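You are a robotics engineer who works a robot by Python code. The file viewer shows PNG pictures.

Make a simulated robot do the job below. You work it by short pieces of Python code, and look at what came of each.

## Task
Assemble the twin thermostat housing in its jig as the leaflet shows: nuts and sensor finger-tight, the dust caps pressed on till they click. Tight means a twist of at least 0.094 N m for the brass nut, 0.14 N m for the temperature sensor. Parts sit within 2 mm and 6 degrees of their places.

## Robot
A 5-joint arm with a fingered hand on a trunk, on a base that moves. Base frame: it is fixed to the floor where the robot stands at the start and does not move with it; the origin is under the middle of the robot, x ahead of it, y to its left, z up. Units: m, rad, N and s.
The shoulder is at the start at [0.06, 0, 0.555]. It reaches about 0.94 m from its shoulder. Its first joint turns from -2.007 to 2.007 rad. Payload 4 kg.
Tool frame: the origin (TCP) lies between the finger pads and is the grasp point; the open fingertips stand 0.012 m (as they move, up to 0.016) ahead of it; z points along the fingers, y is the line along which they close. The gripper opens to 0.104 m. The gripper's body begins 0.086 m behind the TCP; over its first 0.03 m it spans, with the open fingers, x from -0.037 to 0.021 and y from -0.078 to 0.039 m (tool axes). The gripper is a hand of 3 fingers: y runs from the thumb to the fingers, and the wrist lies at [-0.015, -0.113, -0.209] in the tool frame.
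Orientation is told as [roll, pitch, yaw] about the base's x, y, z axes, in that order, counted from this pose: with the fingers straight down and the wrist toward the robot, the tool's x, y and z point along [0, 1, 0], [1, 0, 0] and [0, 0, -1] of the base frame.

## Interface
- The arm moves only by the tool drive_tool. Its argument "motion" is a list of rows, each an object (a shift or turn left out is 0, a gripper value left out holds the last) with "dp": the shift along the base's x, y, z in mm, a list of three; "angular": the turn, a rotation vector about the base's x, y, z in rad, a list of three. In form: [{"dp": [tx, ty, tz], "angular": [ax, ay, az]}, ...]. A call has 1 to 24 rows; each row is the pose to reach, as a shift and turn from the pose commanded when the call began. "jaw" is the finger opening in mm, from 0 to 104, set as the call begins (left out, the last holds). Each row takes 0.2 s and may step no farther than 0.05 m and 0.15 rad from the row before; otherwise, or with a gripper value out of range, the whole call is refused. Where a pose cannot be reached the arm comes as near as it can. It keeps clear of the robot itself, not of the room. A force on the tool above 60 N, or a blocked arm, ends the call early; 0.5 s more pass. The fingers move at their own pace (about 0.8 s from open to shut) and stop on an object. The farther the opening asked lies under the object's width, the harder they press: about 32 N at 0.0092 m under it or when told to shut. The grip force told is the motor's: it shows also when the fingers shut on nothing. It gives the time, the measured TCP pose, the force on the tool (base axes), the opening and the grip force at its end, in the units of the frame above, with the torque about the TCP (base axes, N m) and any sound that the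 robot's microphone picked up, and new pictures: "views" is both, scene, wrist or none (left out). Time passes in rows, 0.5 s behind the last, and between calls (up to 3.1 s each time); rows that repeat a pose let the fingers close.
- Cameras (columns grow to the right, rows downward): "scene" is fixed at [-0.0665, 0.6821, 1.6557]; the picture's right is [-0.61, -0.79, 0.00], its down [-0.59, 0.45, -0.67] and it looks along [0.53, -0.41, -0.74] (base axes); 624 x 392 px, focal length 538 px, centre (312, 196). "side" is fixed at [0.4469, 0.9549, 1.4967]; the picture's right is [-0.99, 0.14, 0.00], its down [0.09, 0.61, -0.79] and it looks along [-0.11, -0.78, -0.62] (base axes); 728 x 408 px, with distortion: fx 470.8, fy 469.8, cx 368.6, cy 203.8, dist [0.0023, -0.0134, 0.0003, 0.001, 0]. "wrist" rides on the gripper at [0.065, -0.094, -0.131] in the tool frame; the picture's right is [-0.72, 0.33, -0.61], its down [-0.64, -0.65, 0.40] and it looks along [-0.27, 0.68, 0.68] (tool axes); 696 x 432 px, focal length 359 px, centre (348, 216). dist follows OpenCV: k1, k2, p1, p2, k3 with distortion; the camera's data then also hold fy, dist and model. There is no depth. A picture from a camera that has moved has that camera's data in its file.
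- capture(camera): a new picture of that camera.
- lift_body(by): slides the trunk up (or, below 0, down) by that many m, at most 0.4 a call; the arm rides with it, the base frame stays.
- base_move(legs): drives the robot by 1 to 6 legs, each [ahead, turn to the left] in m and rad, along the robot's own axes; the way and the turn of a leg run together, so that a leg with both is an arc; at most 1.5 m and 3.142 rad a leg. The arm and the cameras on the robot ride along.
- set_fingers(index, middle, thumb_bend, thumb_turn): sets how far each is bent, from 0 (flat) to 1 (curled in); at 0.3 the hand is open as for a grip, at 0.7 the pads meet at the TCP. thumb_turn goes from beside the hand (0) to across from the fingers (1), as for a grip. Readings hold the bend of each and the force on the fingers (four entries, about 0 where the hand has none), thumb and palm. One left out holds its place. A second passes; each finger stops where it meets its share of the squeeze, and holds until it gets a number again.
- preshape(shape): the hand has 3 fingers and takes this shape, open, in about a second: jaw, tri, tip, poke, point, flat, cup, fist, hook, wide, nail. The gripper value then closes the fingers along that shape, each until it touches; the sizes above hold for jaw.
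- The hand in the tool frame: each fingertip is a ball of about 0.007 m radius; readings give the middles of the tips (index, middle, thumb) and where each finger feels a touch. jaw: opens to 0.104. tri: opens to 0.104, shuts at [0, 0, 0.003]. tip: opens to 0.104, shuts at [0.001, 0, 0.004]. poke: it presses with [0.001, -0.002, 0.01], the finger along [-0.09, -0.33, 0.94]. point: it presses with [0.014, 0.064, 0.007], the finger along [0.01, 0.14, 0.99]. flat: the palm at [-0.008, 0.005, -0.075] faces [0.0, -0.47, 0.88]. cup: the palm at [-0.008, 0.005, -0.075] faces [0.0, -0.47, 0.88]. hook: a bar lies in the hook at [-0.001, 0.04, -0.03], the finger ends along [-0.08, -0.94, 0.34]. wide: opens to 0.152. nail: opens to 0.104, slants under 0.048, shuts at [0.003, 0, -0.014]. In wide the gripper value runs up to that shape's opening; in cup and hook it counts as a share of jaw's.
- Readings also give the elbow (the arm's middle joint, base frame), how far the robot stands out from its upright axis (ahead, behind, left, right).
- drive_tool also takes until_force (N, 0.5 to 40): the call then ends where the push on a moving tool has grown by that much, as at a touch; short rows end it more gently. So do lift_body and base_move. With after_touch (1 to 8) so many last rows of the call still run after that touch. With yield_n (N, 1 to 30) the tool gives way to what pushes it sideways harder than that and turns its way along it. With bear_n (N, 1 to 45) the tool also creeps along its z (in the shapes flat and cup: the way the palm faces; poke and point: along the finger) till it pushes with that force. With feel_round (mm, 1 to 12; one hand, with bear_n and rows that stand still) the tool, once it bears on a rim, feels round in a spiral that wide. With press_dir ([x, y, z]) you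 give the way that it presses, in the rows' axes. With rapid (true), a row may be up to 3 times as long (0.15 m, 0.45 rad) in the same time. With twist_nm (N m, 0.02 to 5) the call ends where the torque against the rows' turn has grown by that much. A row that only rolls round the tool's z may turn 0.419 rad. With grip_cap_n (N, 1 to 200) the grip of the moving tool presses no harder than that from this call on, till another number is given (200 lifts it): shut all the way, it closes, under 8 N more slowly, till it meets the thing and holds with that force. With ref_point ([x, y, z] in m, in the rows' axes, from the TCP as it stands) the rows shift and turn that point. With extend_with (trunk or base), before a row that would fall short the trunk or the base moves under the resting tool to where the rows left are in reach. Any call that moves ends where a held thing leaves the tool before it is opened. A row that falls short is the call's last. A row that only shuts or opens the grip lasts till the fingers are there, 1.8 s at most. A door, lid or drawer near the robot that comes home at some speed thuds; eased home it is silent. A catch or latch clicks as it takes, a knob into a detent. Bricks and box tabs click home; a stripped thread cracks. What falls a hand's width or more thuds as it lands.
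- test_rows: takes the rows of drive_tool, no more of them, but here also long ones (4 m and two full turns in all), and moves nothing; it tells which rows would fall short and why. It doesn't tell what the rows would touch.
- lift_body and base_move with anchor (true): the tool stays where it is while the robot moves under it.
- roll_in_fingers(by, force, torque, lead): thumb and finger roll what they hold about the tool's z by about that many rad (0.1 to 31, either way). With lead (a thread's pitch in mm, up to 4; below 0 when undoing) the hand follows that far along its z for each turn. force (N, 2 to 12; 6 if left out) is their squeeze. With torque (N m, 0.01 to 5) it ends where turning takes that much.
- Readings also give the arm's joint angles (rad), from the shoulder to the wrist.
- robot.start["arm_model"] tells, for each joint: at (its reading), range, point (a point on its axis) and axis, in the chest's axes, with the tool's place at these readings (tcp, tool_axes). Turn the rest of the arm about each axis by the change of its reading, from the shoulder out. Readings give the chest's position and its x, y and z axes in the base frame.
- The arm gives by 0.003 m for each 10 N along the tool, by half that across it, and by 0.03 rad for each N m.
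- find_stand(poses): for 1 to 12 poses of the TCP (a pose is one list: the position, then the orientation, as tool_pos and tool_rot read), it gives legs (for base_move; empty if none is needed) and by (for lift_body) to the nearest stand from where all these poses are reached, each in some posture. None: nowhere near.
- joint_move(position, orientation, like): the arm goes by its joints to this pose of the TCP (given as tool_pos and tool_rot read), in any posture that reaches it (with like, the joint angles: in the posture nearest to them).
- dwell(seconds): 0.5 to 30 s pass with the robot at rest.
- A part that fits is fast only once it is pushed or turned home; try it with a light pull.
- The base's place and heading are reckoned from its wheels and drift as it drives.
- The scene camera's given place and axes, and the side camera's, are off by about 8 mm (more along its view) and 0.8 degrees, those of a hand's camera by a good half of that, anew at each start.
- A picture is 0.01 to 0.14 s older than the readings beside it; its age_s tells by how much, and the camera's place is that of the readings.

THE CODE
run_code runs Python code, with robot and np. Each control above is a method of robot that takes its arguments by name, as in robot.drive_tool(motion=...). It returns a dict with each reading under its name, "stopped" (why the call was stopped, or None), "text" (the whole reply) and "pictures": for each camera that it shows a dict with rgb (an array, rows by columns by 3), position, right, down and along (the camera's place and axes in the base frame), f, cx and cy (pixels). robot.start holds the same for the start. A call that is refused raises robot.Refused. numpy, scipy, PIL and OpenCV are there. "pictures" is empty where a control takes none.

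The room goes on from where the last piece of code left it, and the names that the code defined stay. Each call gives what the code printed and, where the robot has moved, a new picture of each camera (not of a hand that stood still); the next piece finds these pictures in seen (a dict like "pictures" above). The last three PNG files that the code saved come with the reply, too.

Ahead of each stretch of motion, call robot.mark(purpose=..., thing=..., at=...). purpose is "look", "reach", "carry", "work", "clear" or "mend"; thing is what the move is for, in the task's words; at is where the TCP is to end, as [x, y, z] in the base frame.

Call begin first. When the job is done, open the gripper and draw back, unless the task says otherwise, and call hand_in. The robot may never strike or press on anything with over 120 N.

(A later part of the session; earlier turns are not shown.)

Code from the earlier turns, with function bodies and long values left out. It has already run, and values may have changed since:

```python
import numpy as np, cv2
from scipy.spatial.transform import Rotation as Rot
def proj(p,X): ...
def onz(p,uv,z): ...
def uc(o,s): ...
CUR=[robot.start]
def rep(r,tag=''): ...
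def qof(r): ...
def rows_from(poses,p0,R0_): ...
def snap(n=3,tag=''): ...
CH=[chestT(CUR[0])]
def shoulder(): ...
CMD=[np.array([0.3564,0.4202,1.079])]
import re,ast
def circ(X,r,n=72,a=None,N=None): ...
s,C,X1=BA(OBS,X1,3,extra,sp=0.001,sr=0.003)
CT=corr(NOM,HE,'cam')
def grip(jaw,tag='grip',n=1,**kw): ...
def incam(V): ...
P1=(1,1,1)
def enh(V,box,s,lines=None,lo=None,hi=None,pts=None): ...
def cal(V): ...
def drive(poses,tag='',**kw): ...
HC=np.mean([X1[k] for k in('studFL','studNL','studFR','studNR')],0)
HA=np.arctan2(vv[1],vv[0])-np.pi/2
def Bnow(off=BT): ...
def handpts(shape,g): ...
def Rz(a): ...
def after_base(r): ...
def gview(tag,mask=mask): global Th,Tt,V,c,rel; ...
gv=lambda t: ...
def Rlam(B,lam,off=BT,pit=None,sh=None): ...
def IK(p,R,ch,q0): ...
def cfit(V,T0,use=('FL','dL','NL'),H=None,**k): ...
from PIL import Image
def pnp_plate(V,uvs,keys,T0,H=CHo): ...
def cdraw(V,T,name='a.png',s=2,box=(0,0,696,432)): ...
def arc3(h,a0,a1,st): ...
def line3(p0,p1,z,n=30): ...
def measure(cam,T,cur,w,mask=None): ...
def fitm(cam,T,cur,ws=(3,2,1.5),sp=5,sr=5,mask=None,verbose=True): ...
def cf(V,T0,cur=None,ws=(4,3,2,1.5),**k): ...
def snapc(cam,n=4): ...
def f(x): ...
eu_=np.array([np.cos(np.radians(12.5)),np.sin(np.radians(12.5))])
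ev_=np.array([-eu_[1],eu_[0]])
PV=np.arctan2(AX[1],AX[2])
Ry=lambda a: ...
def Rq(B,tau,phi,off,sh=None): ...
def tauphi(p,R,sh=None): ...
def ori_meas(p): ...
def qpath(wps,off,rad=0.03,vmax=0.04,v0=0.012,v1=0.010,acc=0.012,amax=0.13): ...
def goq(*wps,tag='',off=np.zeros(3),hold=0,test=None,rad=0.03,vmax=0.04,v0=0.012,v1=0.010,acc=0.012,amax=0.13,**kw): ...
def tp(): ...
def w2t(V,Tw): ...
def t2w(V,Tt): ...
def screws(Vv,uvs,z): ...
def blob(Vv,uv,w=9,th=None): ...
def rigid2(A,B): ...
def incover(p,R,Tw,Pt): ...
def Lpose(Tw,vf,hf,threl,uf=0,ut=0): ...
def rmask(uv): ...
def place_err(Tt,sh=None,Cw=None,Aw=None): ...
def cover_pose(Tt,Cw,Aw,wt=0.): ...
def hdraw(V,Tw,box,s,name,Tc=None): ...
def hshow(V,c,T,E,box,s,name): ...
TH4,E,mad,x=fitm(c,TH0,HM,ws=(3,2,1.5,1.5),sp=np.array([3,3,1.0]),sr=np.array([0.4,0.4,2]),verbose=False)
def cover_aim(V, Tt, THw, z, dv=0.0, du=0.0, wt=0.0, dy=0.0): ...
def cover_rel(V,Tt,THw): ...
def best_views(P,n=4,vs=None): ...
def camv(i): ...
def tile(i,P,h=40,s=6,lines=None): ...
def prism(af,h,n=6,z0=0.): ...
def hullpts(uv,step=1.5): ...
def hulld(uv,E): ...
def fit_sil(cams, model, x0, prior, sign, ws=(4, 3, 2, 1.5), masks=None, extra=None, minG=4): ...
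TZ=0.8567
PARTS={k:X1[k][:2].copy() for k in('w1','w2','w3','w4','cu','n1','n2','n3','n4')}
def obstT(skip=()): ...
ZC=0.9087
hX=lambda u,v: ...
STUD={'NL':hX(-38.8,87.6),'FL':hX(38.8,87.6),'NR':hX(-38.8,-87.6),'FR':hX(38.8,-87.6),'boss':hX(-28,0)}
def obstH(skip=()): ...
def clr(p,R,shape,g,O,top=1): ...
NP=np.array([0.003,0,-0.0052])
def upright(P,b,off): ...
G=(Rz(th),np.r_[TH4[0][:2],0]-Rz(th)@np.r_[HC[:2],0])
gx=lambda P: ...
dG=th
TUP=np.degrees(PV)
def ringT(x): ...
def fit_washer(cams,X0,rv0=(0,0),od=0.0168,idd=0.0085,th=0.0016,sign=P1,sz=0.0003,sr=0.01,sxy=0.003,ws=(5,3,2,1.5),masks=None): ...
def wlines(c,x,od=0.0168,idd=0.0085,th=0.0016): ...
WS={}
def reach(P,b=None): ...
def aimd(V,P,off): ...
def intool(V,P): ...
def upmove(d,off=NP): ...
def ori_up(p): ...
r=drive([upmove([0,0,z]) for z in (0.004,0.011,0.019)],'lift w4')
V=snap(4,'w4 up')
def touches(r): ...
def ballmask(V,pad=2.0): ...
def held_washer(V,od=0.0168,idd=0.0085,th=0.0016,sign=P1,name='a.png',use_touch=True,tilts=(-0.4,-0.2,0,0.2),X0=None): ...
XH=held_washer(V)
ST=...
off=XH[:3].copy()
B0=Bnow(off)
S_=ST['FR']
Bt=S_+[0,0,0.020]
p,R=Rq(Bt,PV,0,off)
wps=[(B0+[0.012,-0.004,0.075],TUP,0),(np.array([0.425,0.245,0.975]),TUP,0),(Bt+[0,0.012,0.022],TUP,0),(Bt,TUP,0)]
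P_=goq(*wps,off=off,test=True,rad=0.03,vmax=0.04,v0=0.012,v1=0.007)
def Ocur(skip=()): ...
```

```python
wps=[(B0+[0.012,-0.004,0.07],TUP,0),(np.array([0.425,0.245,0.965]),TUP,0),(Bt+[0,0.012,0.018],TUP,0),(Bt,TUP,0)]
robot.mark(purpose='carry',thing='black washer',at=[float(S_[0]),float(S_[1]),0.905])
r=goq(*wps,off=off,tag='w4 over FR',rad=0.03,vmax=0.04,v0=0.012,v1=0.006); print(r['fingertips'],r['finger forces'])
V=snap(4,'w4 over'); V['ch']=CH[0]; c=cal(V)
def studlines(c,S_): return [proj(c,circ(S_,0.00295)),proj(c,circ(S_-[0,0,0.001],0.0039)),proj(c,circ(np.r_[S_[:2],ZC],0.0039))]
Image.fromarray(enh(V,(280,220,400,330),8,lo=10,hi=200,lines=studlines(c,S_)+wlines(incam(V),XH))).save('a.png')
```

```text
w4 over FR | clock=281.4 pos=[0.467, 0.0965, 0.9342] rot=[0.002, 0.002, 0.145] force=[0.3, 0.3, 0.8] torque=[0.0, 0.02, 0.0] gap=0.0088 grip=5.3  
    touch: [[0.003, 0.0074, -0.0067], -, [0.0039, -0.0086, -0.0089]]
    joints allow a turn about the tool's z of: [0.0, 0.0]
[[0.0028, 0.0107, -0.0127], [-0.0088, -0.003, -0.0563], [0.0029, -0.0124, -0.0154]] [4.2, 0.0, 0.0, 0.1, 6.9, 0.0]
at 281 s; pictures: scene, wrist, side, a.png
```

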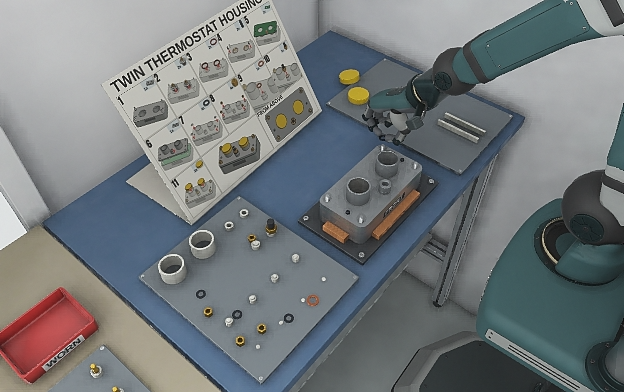

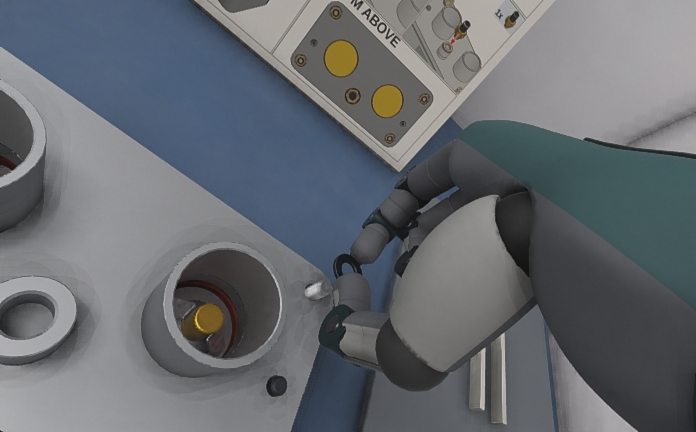

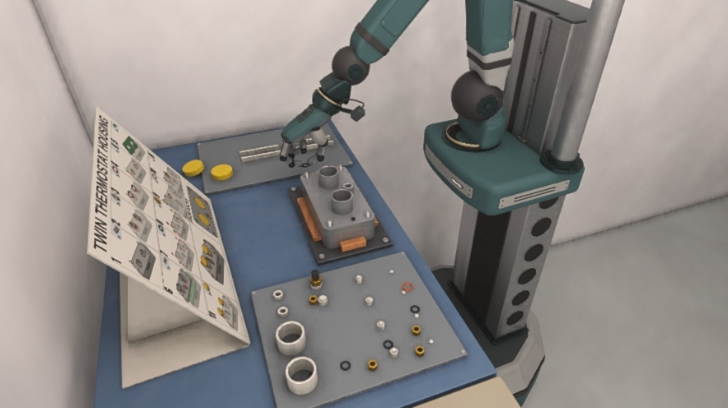

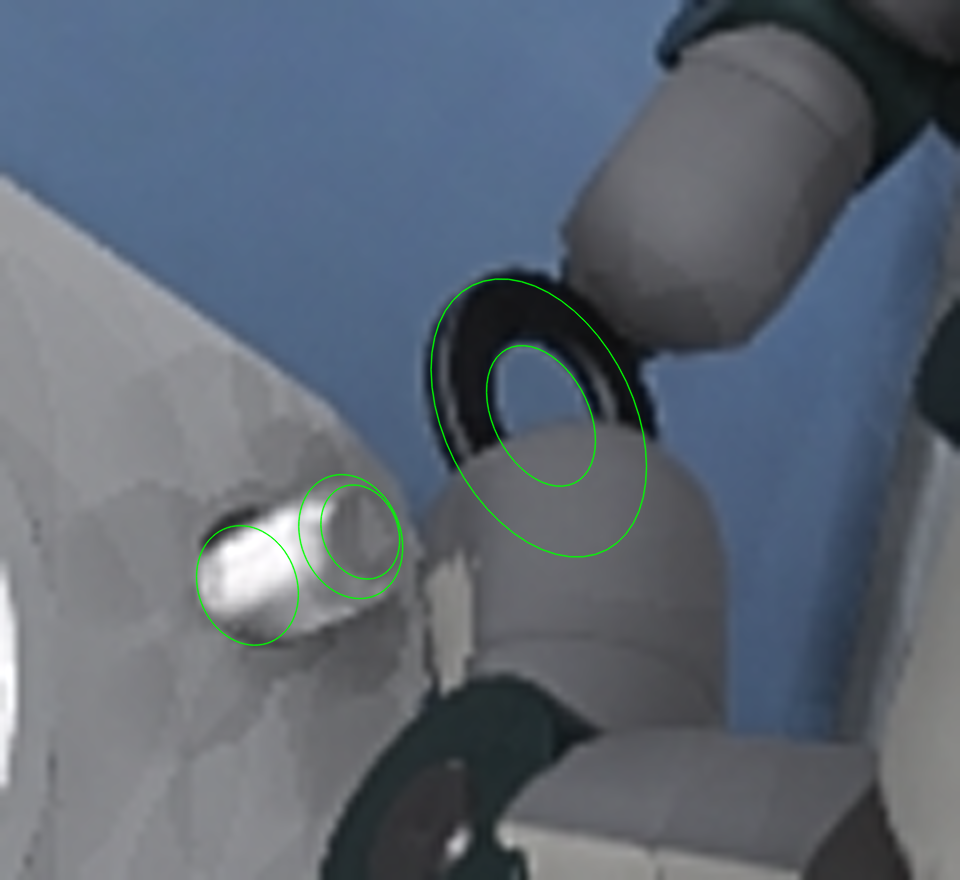

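```python
XH=held_washer(V,tilts=(-0.1,0,0.1),X0=np.array([0.0040,-0.0005,-0.0078]))
Sm=onz(c,uc((280,220),8)(363,527),0.9214); print(Sm,(Sm-S_)*1e3,intool(V,Sm))
```

```text
[ 4.71 -0.71 -6.76] [5.1 2.5] 0.15
   [ 4.43  0.01 -7.43] [  5.2 -16.3] 0.356
   [ 4.42  0.04 -7.4 ] [  5.2 -16.2] 0.372
[0.466  0.0988 0.9214] [0.376  0.0006 0.    ] [ 3.4  -1.56 12.43]
at 281 s; pictures: a.png
```

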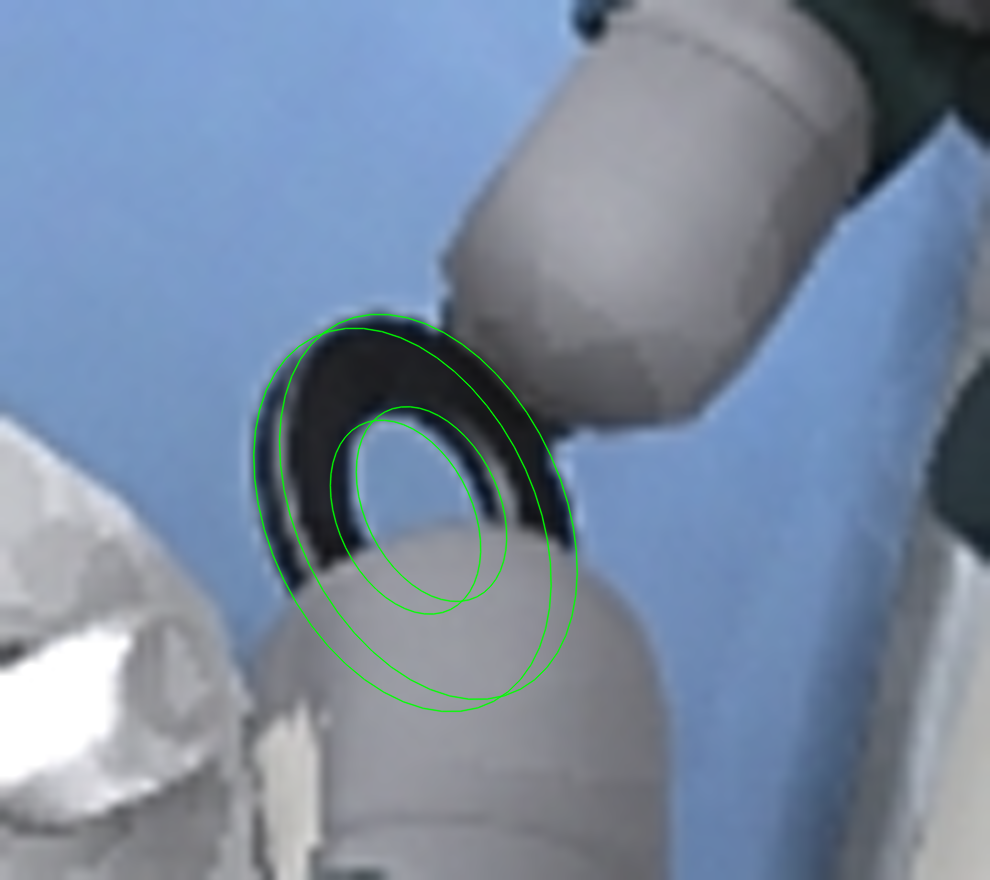

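```python
off=np.array([0.0047,-0.0008,-0.0069])
Bt=aimd(V,Sm,off); print((Bt-Bnow(off))*1e3)
poses=[Rq(Bt+[0,0,z],PV,0,off) for z in (0.013,0.006,0.002,0.0,-0.002,-0.004,-0.0052)]
r=drive(poses,'w4 on stud',until_force=2.5); print(r['fingertips'],r['finger forces'])
V=snap(4,'w4 on'); V['ch']=CH[0]; c=cal(V); print(intool(V,Sm))
Image.fromarray(enh(V,(300,225,400,315),10,lo=10,hi=200,lines=studlines(c,Sm)[:1])).save('a.png')
```

```text
[ -0.6317  -1.3719 -19.3285]
w4 on stud | clock=283.1 pos=[0.4662, 0.0934, 0.9094] rot=[-0.001, 0.002, 0.146] force=[0.6, 0.3, 1.0] torque=[-0.02, -0.01, 0.01] gap=0.0089 grip=4.7  
    touch: [[0.0033, 0.0072, -0.0068], -, [0.0029, -0.0093, -0.0091]]
    joints allow a turn about the tool's z of: [0.0, 0.0]
[[0.0028, 0.0107, -0.0127], [-0.0088, -0.003, -0.0563], [0.0029, -0.0124, -0.0154]] [5.3, 0.0, 0.0, 0.0, 7.3, 0.0]
[  5.92  -0.61 -11.44]
at 283 s; pictures: scene, wrist, side, a.png
```

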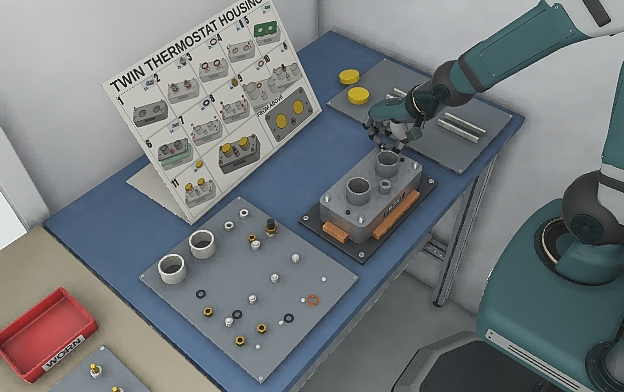

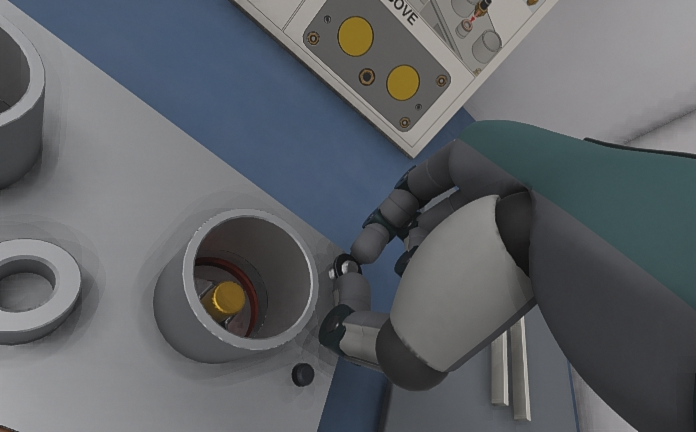

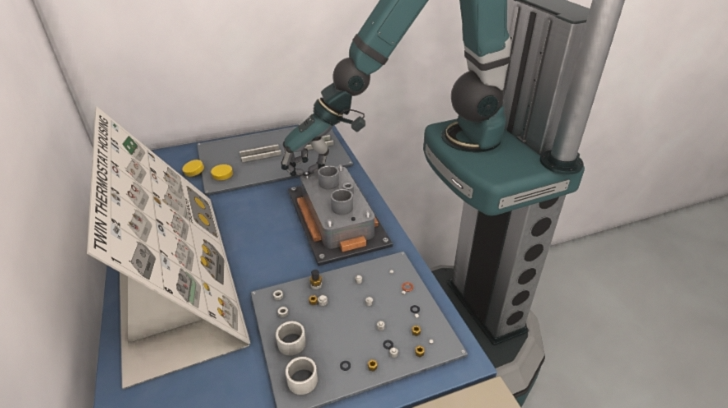

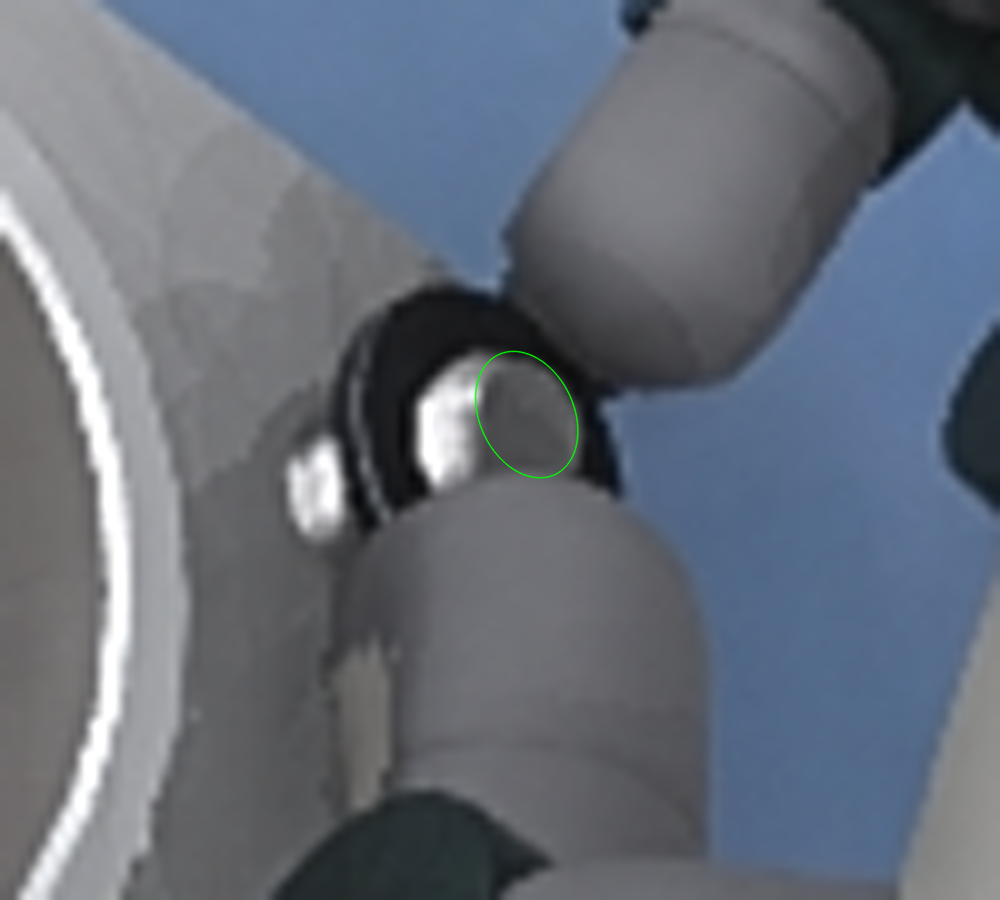

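```python
robot.mark(purpose='clear',thing='black washer',at=[float(x) for x in CMD[0]])
r=grip(20,'release',n=1,grip_cap_n=20)
V=snap(2,'w4 released'); V['ch']=CH[0]
Image.fromarray(enh(V,(290,225,400,320),9,lo=10,hi=200)).save('a.png')
for k in('NL',):
    p,R=Rq(ST[k]-[0,0,0.005],PV,0,off); print(k,robot.test_rows(motion=rows_from([(p+[0,0,0.05],R),(p,R)],*CMD))['text'][:500]); print(clr(p,R,'nail',20,Ocur((k,)),3))
    for dz in(0,-0.03,-0.06,-0.09): print(dz,IK(p,R,(CH[0][0]+[0,0,dz],CH[0][1]),qof(CUR[0]))[0].round(3))
p,R=Rq([*WS['w1'][:2],TZ],PV,0,NP); print(clr(p,R,'nail',19,Ocur(('w1',)),4))
for k in('w2','w3'): p,R=Rq([*WS[k][:2],TZ],PV,0,NP); print(k,clr(p,R,'nail',19,Ocur((k,)),4))
```

```text
release | clock=284.4 pos=[0.4679, 0.093, 0.9098] rot=[-0.001, 0.003, 0.146] force=[-0.6, 0.8, -0.3] torque=[0.0, 0.0, 0.0] gap=0.0197 grip=0.1  
    mean force: [0.42, 0.27, -0.06]
    joints allow a turn about the tool's z of: [0.0, 0.0]
   tips [[0.0021, 0.017, -0.0139], [-0.0088, -0.0039, -0.0487], [0.0031, -0.0175, -0.0151]] ff [0.1, 0.1, 0.1, 0.0, 0.0, 0.0]
NL would fall short: row 2 (row 2: joint 3 at its end (1 is at the shoulder); short by 0.032 m and 0.0 rad; the last pose is in reach with the trunk moved by -0.05 m; with extend_with the robot looks for a place from which the rows are in reach)
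fingertips at the last pose, as now bent (base frame): [[0.366, 0.26, 0.923], [0.355, 0.239, 0.957], [0.337, 0.24, 0.924]]
[(6.3, 'mPIP', 'neckL'), (8.2, 'itip', 'dwL'), (8.2, 'mDIP', 'neckL')]
0 [-0.37  -0.091  2.603 -0.017  0.   ]
-0.03 [-0.37  -0.179  2.571  0.104  0.   ]
-0.06 [-0.37  -0.254  2.53   0.22   0.   ]
-0.09 [-0.37  -0.314  2.48   0.33   0.   ]
[(-0.2, 'mPIP', 'cup2'), (4.0, 'mprox', 'cup2'), (5.0, 'mmid', 'cup2'), (17.7, 'iDIP', 'cup2')]
w2 [(2.8, 'itip', 'pE'), (4.4, 'mPIP', 'n1'), (4.7, 'iDIP', 'n1'), (5.1, 'itip', 'pE')]
w3 [(0.9, 'itip', 'q2'), (4.9, 'iDIP', 'n3'), (8.6, 'imid', 'n3'), (9.5, 'itip', 'n3')]
at 284 s; pictures: scene, wrist, side, a.png
```

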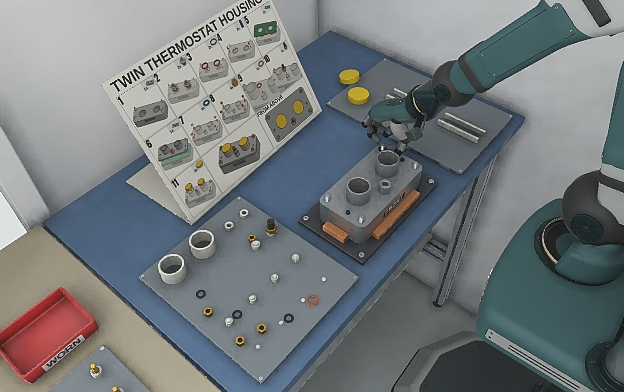

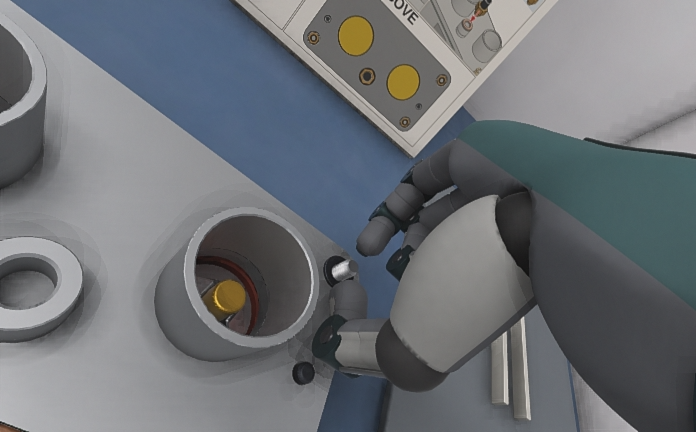

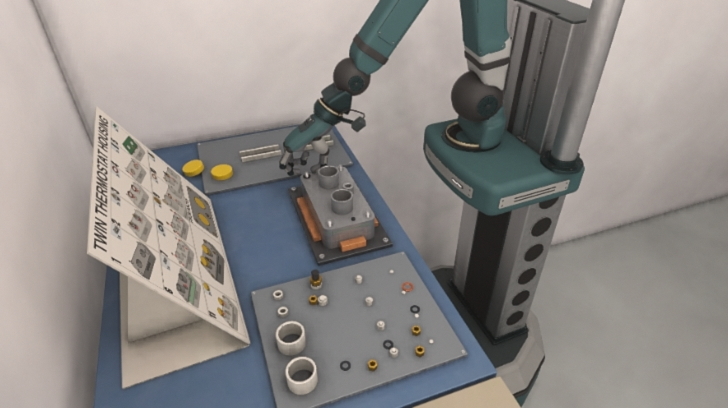

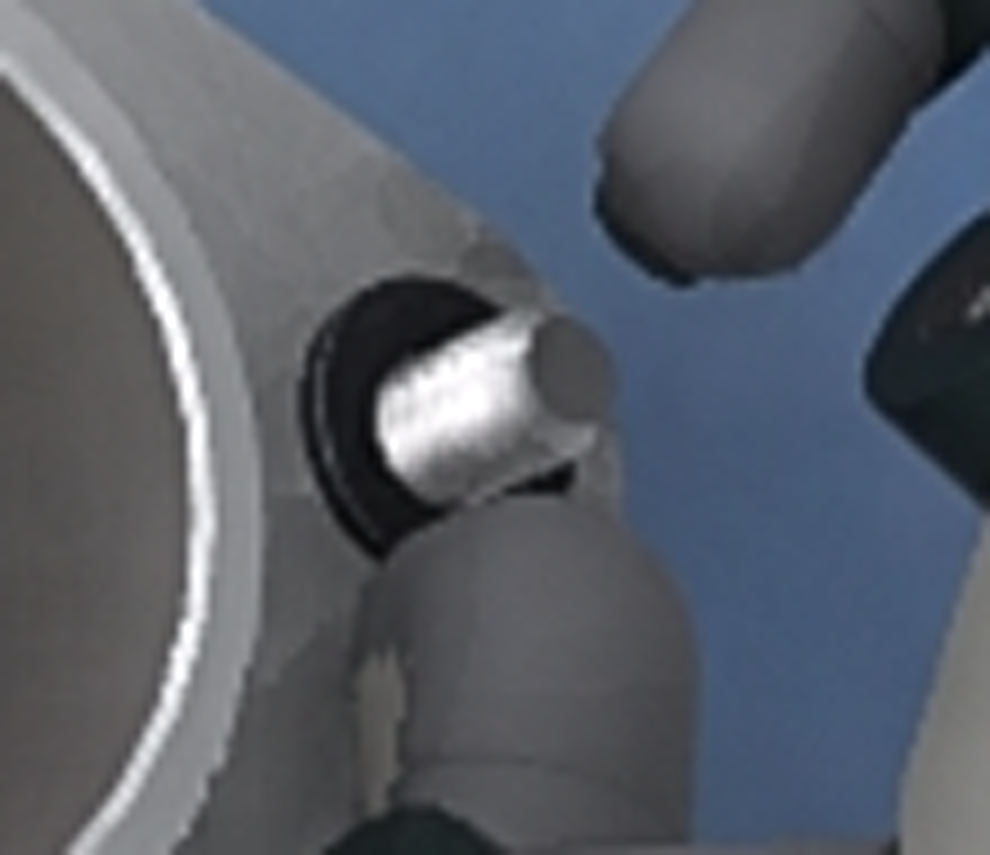

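```python
TP=np.array([0.001,0,0.004])
def table(us,vs,gone=('w4',)):
    for v in vs:
        sh=np.r_[us*eu_+v*ev_,1.042]; out=[]
        def one(k,P,off_,shape,g,skip):
            p,R=Rq(P,PV,0,off_,sh); o=clr(p,R,shape,g,Ocur(skip))[0]; return f"{k}:{o[0]:.0f}"
        for k in('w1','w2','w3','cu'): out.append(one(k,[*gx([*PARTS[k],0])[:2],TZ],NP,'nail',19+3*(k=='cu'),(k,)+gone))
        out.append('|')
        for k in('NL','FL','NR'): out.append(one(k,ST[k]-[0,0,0.005],off,'nail',20,(k,)))
        out.append(one('boss',[*gx([*STUD['boss'],0])[:2],ZC+0.017],NP,'nail',23,('boss',)))
        out.append('| tip')
        for k in('n1','n2','n3','n4'): out.append(one(k,[*gx([*PARTS[k],0])[:2],TZ+0.0085],TP,'tip',19,(k,'w1','w2','w3','w4')))
        for k in('NL','FL','NR','FR'): out.append(one(k,np.r_[ST[k][:2],ZC+0.010],TP,'tip',19,(k,)))
        out.append(one('boss',[*gx([*STUD['boss'],0])[:2],ZC+0.027],TP,'tip',26,('boss',)))
        print(v,' '.join(out),'capR r',np.linalg.norm(np.array([0.7425,-0.043])-sh[:2]).round(3))
table(-0.02,[0.0,0.03,0.06,0.09,0.13,0.18,0.24,0.30,0.36])
print(np.array(CUR[0]['robot x, y, heading'][:2])@np.c_[eu_,ev_],shoulder()[:2]@np.c_[eu_,ev_],TH4[0][:2]@np.c_[eu_,ev_])
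```

```text
0.0 w1:-1 w2:4 w3:2 cu:-1 | NL:4 FL:-4 NR:7 boss:3 | tip n1:12 n2:6 n3:7 n4:-0 NL:6 FL:2 NR:5 FR:10 boss:9 capR r 0.763
0.03 w1:-2 w2:5 w3:2 cu:-1 | NL:3 FL:-2 NR:8 boss:1 | tip n1:11 n2:5 n3:7 n4:-1 NL:6 FL:4 NR:5 FR:8 boss:11 capR r 0.772
0.06 w1:-2 w2:5 w3:3 cu:-1 | NL:1 FL:1 NR:8 boss:-0 | tip n1:11 n2:5 n3:8 n4:-2 NL:5 FL:5 NR:5 FR:7 boss:13 capR r 0.781
0.09 w1:-2 w2:6 w3:3 cu:-0 | NL:-1 FL:4 NR:8 boss:-2 | tip n1:11 n2:4 n3:8 n4:-2 NL:3 FL:7 NR:6 FR:5 boss:15 capR r 0.792
0.13 w1:-1 w2:6 w3:4 cu:-0 | NL:-5 FL:7 NR:9 boss:-2 | tip n1:10 n2:4 n3:10 n4:-3 NL:0 FL:9 NR:7 FR:4 boss:12 capR r 0.807
0.18 w1:0 w2:4 w3:5 cu:0 | NL:-9 FL:11 NR:11 boss:-2 | tip n1:9 n2:3 n3:11 n4:-4 NL:0 FL:12 NR:8 FR:2 boss:9 capR r 0.829
0.24 w1:2 w2:2 w3:7 cu:2 | NL:-11 FL:13 NR:12 boss:-2 | tip n1:9 n2:3 n3:13 n4:-4 NL:0 FL:16 NR:9 FR:1 boss:6 capR r 0.859
0.3 w1:4 w2:2 w3:8 cu:4 | NL:-9 FL:12 NR:14 boss:-2 | tip n1:8 n2:3 n3:14 n4:-5 NL:0 FL:17 NR:10 FR:1 boss:4 capR r 0.891
0.36 w1:5 w2:3 w3:10 cu:6 | NL:-8 FL:11 NR:15 boss:-2 | tip n1:8 n2:4 n3:17 n4:-6 NL:0 FL:16 NR:12 FR:1 boss:3 capR r 0.926
[0.0184 0.002 ] [0.0779 0.0046] [0.436  0.0827]
at 284 s; pictures: none, as the robot has not moved
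```

```python
B0=Bnow(NP)
robot.mark(purpose='reach',thing='black washer',at=[0.422,0.547,0.853])
r=goq((B0+[0,0,0.035],TUP,0),(np.array([0.485,0.15,0.972]),TUP,0),off=NP,tag='rise',rad=0.025,v1=0.012)
r=rep(robot.base_move(legs=[[-0.085,0.0]]),'base back'); after_base(r)
r=rep(robot.base_move(legs=[[0.0,1.38]],anchor=True),'base turn'); print(r['robot x, y, heading'],r['joint angles'])
```

```text
rise | clock=285.9 pos=[0.4851, 0.1463, 0.9664] rot=[-0.001, 0.001, 0.262] force=[0.6, -0.3, 0.3] torque=[0.0, 0.02, 0.03] gap=0.0198 grip=0.0  
    joints allow a turn about the tool's z of: [0.0, 0.0]
base back | clock=287.2 pos=[0.403, 0.1217, 0.9672] rot=[-0.001, -0.001, 0.26] force=[0.0, -0.3, 0.1] torque=[0.0, 0.01, -0.01] gap=0.0198 grip=0.1  
[-0.0684, -0.0187, 0.268] shoulder [-0.0094 -0.0018  1.0417] cmd [0.4038 0.1231 0.9673] [0.     0.     0.2587]
base turn | clock=289.2 pos=[0.4035, 0.1237, 0.9676] rot=[-0.009, -0.001, 0.256] force=[-0.4, 0.5, -0.6] torque=[0.02, 0.0, 0.03] gap=0.0198 grip=0.1  
    cut short: leg 1
[-0.0666, -0.0186, 0.389] [0.145, -0.035, 0.0, 2.327, 0.0, 0.206, -0.014]
at 289 s; pictures: scene, wrist, side
```

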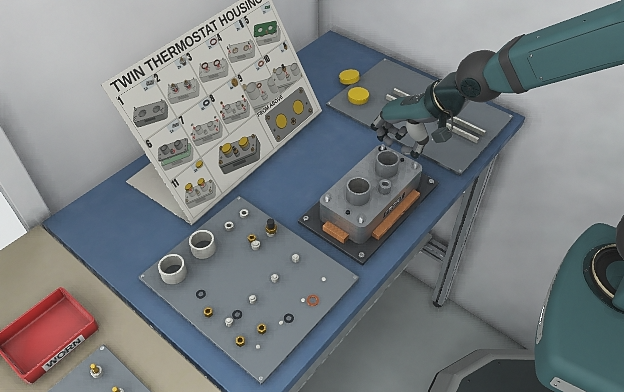

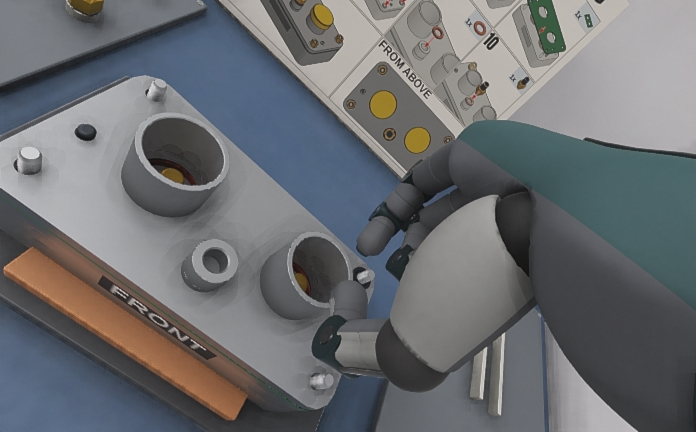

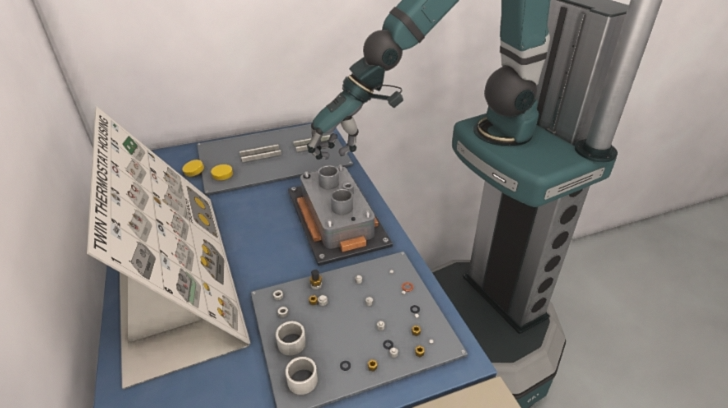

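```python
after_base(r)
V=snap(4,'reg R'); V['ch']=CH[0]; c=cal(V)
# housing-frame model with the cover on (z from housing top): studs, necks, boss
def HMod(cov=(0,0),studs=('NL','FL','NR'),extra=True):
    S={'NL':(-38.8,87.6),'FL':(38.8,87.6),'NR':(-38.8,-87.6),'FR':(38.8,-87.6)}
    M=[('nL',arc3((cov[0],45.8+cov[1],18.8,41.3),0,360,4),P1),('nR',arc3((cov[0],-45.8+cov[1],18.8,41.3),0,360,4),P1),('bo',arc3((-28+cov[0],cov[1],6.2,26.8),0,360,10),P1),
       ('eF',line3((52.75+cov[0],-80),(52.75+cov[0],80),10,40),(-1,-1,-0.2))]
    return M
def handmask(V,pad=5):
    c=incam(V); r_=V['r']; tips=np.array(r_['fingertips']); H=handpts(r_['shape'] if r_['shape']=='nail' else 'tip',max(0,(tips[0,1]-tips[2,1])*1e3-15)); m=np.zeros((432,696),np.uint8)
    for k,Pt in H.items():
        if k in('cam','palm'): continue
        uv=proj(c,Pt); cv2.fillConvexPoly(m,cv2.convexHull(np.int32(uv)),1)
    cv2.fillPoly(m,[np.int32([(450,140),(470,118),(530,118),(696,150),(696,432),(590,432),(535,300),(420,390),(385,330),(400,260),(455,195)])],1)
    m=cv2.dilate(m,np.ones((2*pad+1,2*pad+1),np.uint8)); return lambda uv:m[np.clip(uv[:,1].astype(int),0,431),np.clip(uv[:,0].astype(int),0,695)]==0
TC4=(TH4[0]+TH4[1]@np.array([-0.0002,0.0005,0]),TH4[1]); TC4[0][2]=0.8987
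TC5,E,mad,x=fitm(c,TC4,HMod(),ws=(7,5,3,2,1.5),sp=np.array([4,4,1.0]),sr=np.array([0.3,0.3,2]),mask=handmask(V)); print(round(mad,2),x.round(2),TC5[0].round(4),Rot.from_matrix(TC5[1]).as_euler('ZYX',degrees=True).round(2))
def hdraw2(V,Tw,box,s,name):
    c=cal(V); L=[]; a=np.linspace(0,2*np.pi,60)
    for h in [(su*38.8,sv*87.6,r_,z) for su in(-1,1) for sv in(-1,1) for r_,z in((2.95,22.5),(4.5,10))]+[(0,45.8,18.8,41.3),(0,-45.8,18.8,41.3),(-28,0,6.2,26.8),(-28,0,10.8,26.8)]:
        L.append(proj(c,Tw[0]+(np.c_[h[0]+h[2]*np.cos(a),h[1]+h[2]*np.sin(a),0*a+h[3]]*1e-3)@Tw[1].T))
    Image.fromarray(enh(V,box,s,lines=[l for l in L if np.abs(l).max()<3000],lo=10,hi=200)).save(name)
hdraw2(V,TC5,(0,60,400,410),3.3,'a.png')
```

```text
[-0.0666, -0.0186, 0.389] shoulder [-0.0092  0.0043  1.0424] cmd [0.4034 0.1242 0.9673] [0.     0.     0.2479]
   {'nL': (90, 0.08), 'nR': (69, 0.0), 'bo': (35, 0.34), 'eF': (38, 0.02)}
0.13 [-0.42 -0.69  0.82  0.62 -0.04  0.58] [0.407  0.1749 0.8995] [13.59 -0.05  0.16]
at 289 s; pictures: scene, wrist, side, a.png
```

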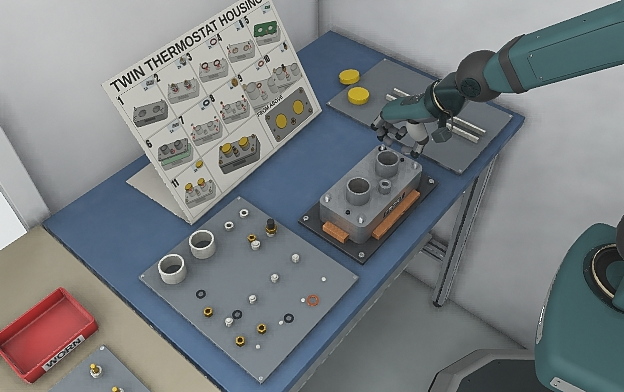

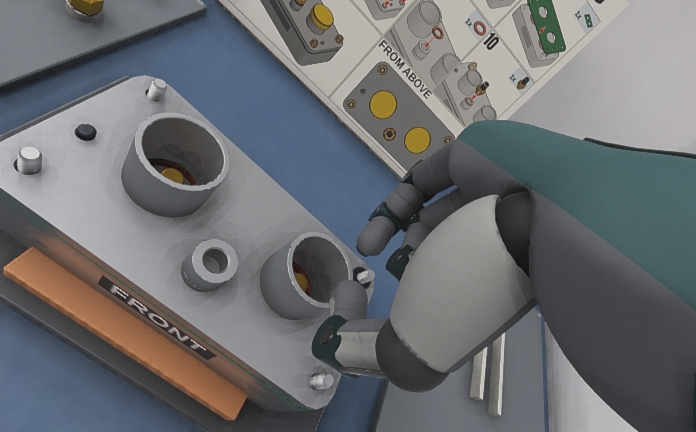

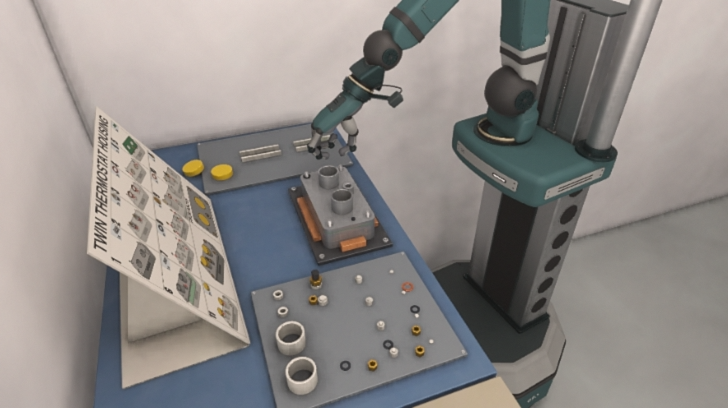

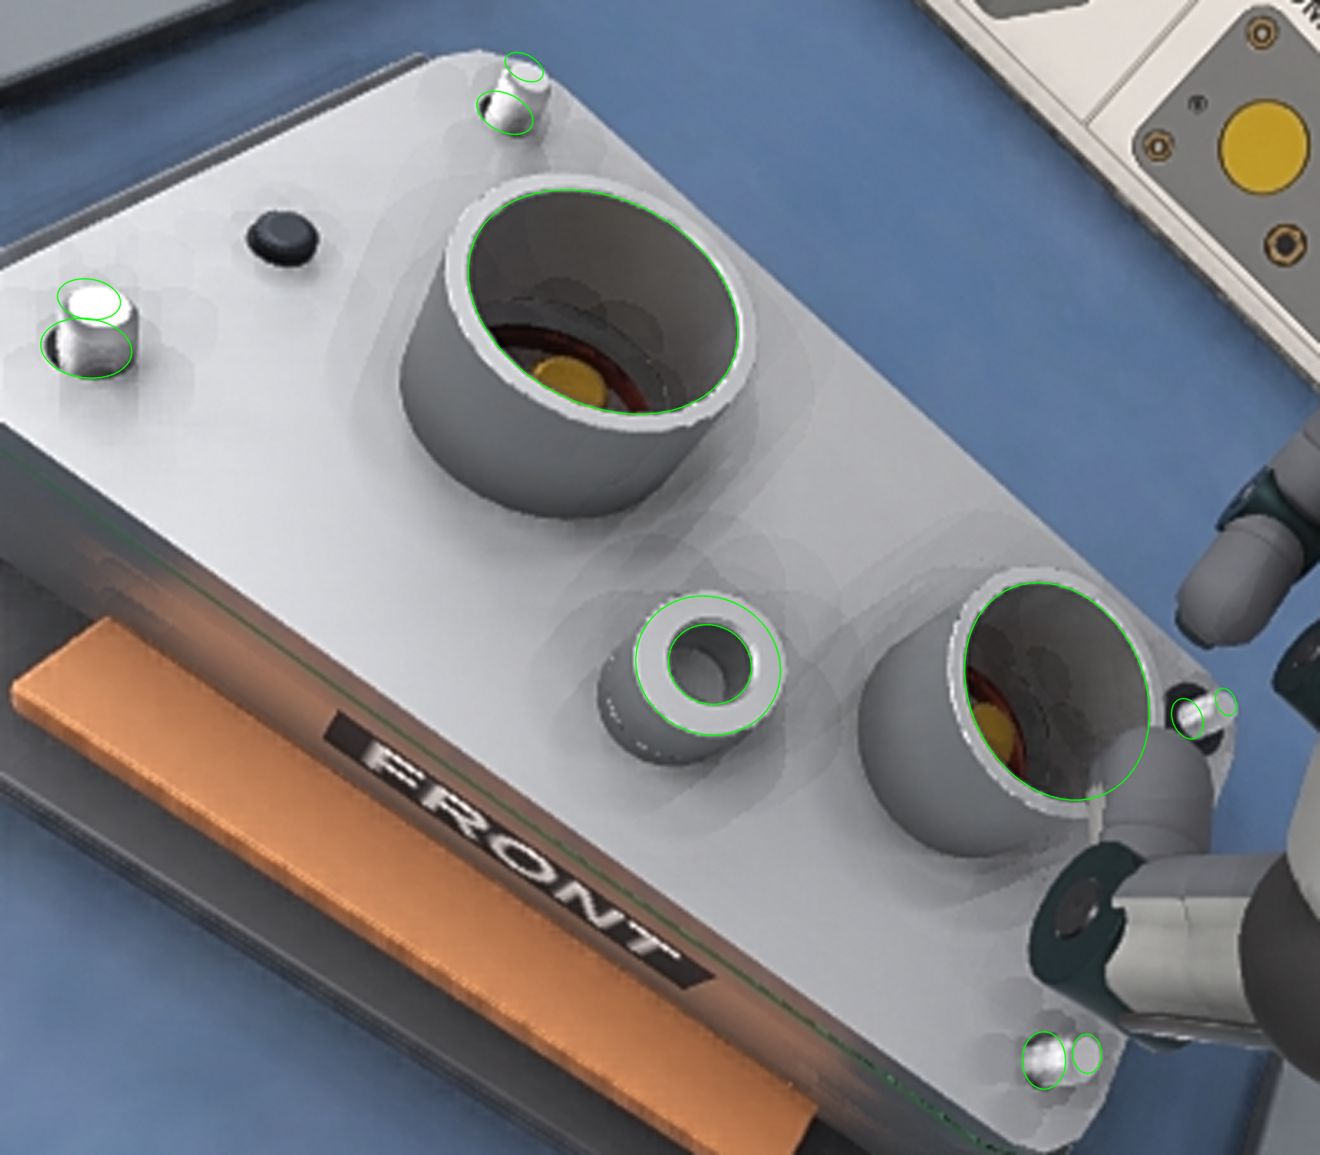

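```python
def setframe(TCw,dyaw=-0.15):
    global G,dG,TH4,ST,ZOFF
    a=np.arctan2(TCw[1][1,0],TCw[1][0,0])+np.radians(dyaw); TH4=(np.r_[TCw[0][:2],0.8987]-Rz(a)@np.array([-0.0002,0.0006,0]),Rz(a))
    dG=a-HA; G=(Rz(dG),np.r_[TH4[0][:2],0]-Rz(dG)@np.r_[HC[:2],0])
    ST={k:TH4[0]+TH4[1]@np.array([u,v,22.6])*1e-3 for k,(u,v) in dict(NL=(-38.8,87.6),FL=(38.8,87.6),NR=(-38.8,-87.6),FR=(38.8,-87.6)).items()}; print('frame',np.degrees(dG).round(2),G[1].round(4))
setframe(TC5)
def travel(P,off,zc=0.965,lift=0.03,test=False,g=19,shape='nail',skip=(),**kw):
    B0=Bnow(off); P=np.array(P,float); d=P-B0; dh=np.r_[d[:2],0]; L=np.linalg.norm(dh); e=dh/L; wps=[]
    if B0[2]<zc-0.012: wps.append((np.r_[(B0+e*min(0.012,0.1*L))[:2],max(B0[2]+lift*0.5,min(zc,B0[2]+0.075))],TUP,0))
    wps+=[(np.r_[(B0+dh*0.5)[:2],zc],TUP,0),(np.r_[(P-e*min(0.012,0.1*L))[:2],min(zc,P[2]+lift)],TUP,0),(P,TUP,0)]
    k=dict(rad=0.03,vmax=0.042,v0=0.012,v1=0.007); k.update({a:kw.pop(a) for a in list(kw) if a in k})
    P_=qpath(wps,off,**k); cl=[clr(p,R,shape,g,Ocur(skip)) for p,R in P_]; print(len(P_),'clear',sorted([c_[0]+(i,) for i,c_ in enumerate(cl) if c_])[:3])
    if test: print(robot.test_rows(motion=rows_from(P_,*CMD))['text'].split('\n')[0][:200]); return P_
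    return drive(P_,**kw)
W2=np.r_[gx(X1['w2'])[:2]+[0.0007,0.0008],TZ]
robot.mark(purpose='reach',thing='black washer',at=[float(W2[0]),float(W2[1]),0.852])
r=travel(W2+[0,0,0.016],NP,tag='hover w2',skip=('w4','w2'))
V=snap(4,'w2 hover'); V['ch']=CH[0]; c=cal(V)
x,mad=fit_washer([c],np.r_[W2[:2],TZ+0.0008],masks=[handmask(V,2)]); print(x.round(4),mad,intool(V,x[:3]),r['fingertips']); XW=x
Image.fromarray(enh(V,(260,190,440,350),5.5,lines=wlines(c,x),lo=10,hi=190)).save('a.png')
```

```text
frame -0.28 [ 0.0019 -0.0049  0.    ]
14 clear [(11.9, 'itip', 'pE', 13), (21.4, 'itip', 'pE', 12), (28.7, 'ttip', 'neckL', 3)]
hover w2 | clock=292.5 pos=[0.3512, 0.5143, 0.8657] rot=[-0.009, 0.005, 0.942] force=[0.0, -0.2, 0.2] torque=[0.02, -0.01, 0.01] gap=0.0198 grip=0.0  
    joints allow a turn about the tool's z of: [0.0, 0.0]
[ 0.3488  0.5171  0.8576 -0.0004  0.0047] 0.12944993912581992 [4.34 1.02 8.98] [[0.0021, 0.017, -0.0139], [-0.009, -0.0044, -0.047], [0.0031, -0.0175, -0.0151]]
at 292 s; pictures: scene, wrist, side, a.png
```

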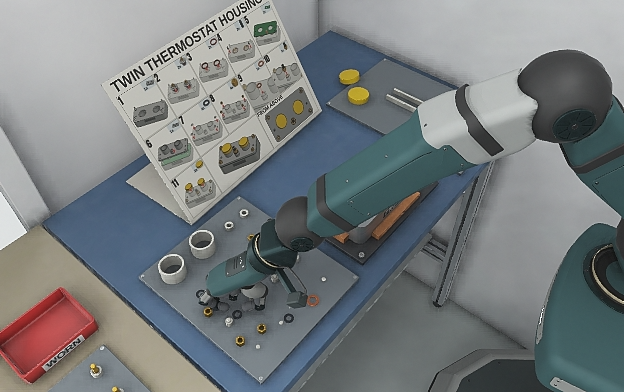

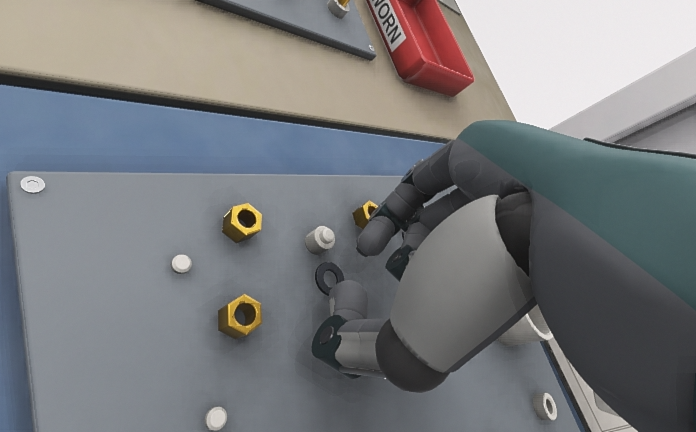

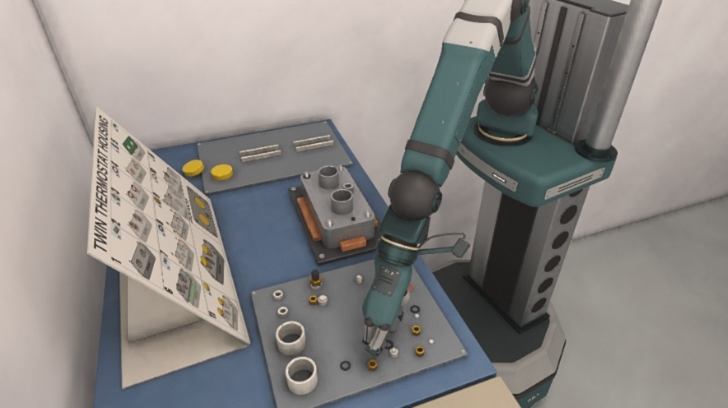

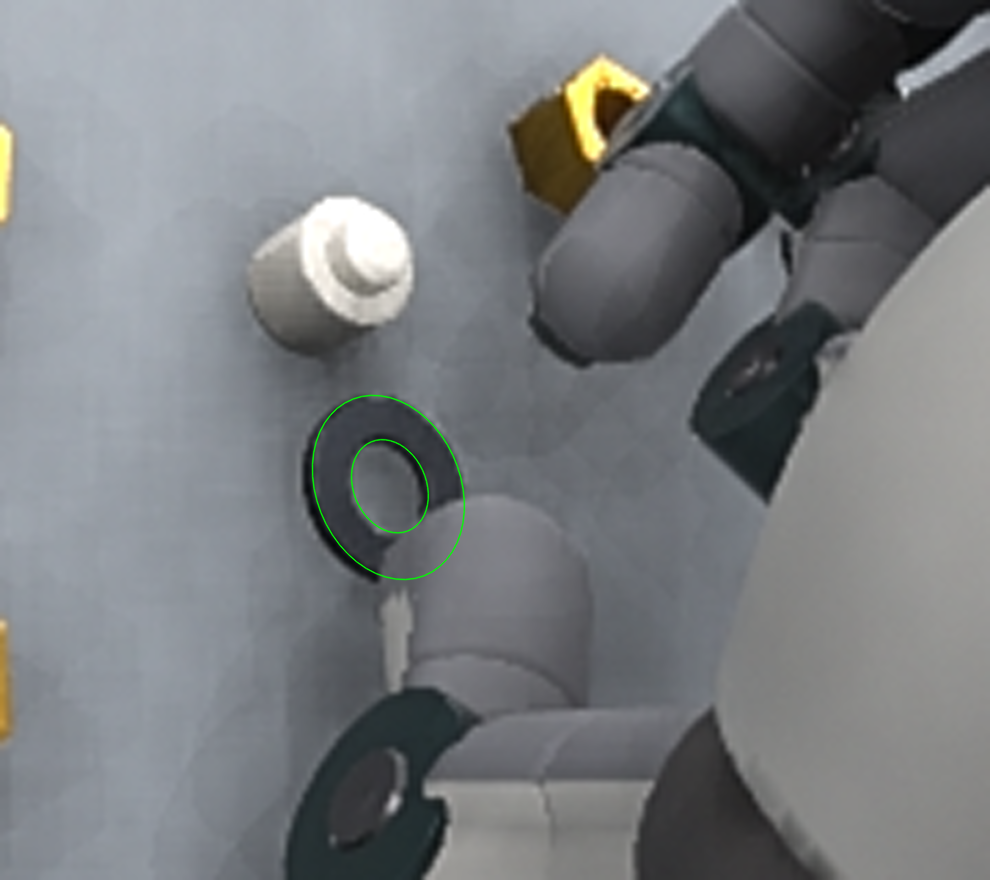

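```python
NC=np.array([0.0036,-0.0004,-0.0060])
def nail_pick(V,X,tag,surf=TZ,cap=5,lift=(0.004,0.011,0.019),thing='black washer'):
    Bt=aimd(V,[X[0],X[1],surf+0.0012],NC); B0=Bnow(NC); h=B0[2]-Bt[2]; print('shift',((Bt-B0)*1e3).round(1))
    zs=[z for z in (0.020,0.011,0.005,0.0015) if z<h-0.002]+[0,0,0]
    r=drive([Rq(Bt+[0,0,z],PV,0,NC) for z in zs],'press '+tag,bear_n=3); print(r['fingertips'],r['finger forces'])
    if r['finger forces'][0]+r['finger forces'][4]<1.2: r=drive([upmove([0,0,-0.001])]*3,'press more',bear_n=3); print(r['finger forces'])
    if r['finger forces'][1]>0.5 or r['finger forces'][0]+r['finger forces'][4]<1.0: print('not standing on the nails'); return None
    r=grip(0,'pinch '+tag,n=2,grip_cap_n=cap,bear_n=3)
    robot.mark(purpose='carry',thing=thing,at=[float(x) for x in CMD[0]+[0,0,0.02]])
    r=drive([upmove([0,0,z]) for z in lift],'lift '+tag); print(r['fingertips'],r['finger forces'])
    V=snap(4,tag+' up'); V['ch']=CH[0]; return V
V2=nail_pick(V,XW,'w2')
if V2: V=V2; Image.fromarray(enh(V,(300,220,410,320),9,lo=10,hi=140)).save('b.png'); XH=held_washer(V,tilts=(-0.1,0,0.1))
```

```text
shift [  0.3   1.4 -14.7]
press w2 | clock=293.8 pos=[0.3504, 0.5157, 0.8507] rot=[-0.01, 0.001, 0.942] force=[1.6, -1.1, 4.7] torque=[0.03, -0.01, -0.02] gap=0.02 grip=0.0  
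    mean force: [0.22, -0.63, 5.44]
    touch: [[0.0055, 0.0144, -0.0072], -, [0.0028, -0.0176, -0.0063]]
    joints allow a turn about the tool's z of: [0.0, 0.0]
[[0.0038, 0.0173, -0.0134], [-0.009, -0.0044, -0.047], [0.0031, -0.0175, -0.0151]] [3.4, 0.0, 0.0, 0.0, 1.3, 0.0]
pinch w2 | clock=294.7 pos=[0.3514, 0.5168, 0.8507] rot=[-0.008, -0.005, 0.941] force=[-0.2, 0.9, 1.8] torque=[0.02, 0.0, -0.02] gap=0.0123 grip=5.0  
    mean force: [0.53, 0.69, 3.22]
    touch: [[0.0054, 0.0122, -0.0069], -, [0.003, -0.0103, -0.0074]]
    joints allow a turn about the tool's z of: [0.0, 0.0]
   tips [[0.0031, 0.0122, -0.0135], [-0.0082, -0.004, -0.0486], [0.0024, -0.0147, -0.0154]] ff [4.4, 0.0, 0.0, 0.0, 2.5, 0.0]
lift w2 | clock=295.8 pos=[0.3519, 0.5165, 0.8685] rot=[-0.008, 0.002, 0.942] force=[0.4, -0.6, 0.8] torque=[0.03, -0.04, 0.0] gap=0.0106 grip=3.1  
    touch: [[0.0053, 0.0067, -0.0072], -, [0.0028, -0.0087, -0.0077]]
    joints allow a turn about the tool's z of: [0.0, 0.0]
[[0.0031, 0.0122, -0.0135], [-0.0096, -0.0043, -0.0556], [0.0032, -0.0153, -0.0151]] [2.7, 0.0, 0.0, 0.0, 2.7, 0.1]
   [ 4.06 -0.79 -6.98] [0.6 2.1] 0.128
   [ 4.08 -0.82 -7.01] [0.5 2.2] 0.13
   [ 4.06 -0.79 -6.98] [0.5 2.3] 0.133
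at 296 s; pictures: scene, wrist, side, b.png, a.png
```

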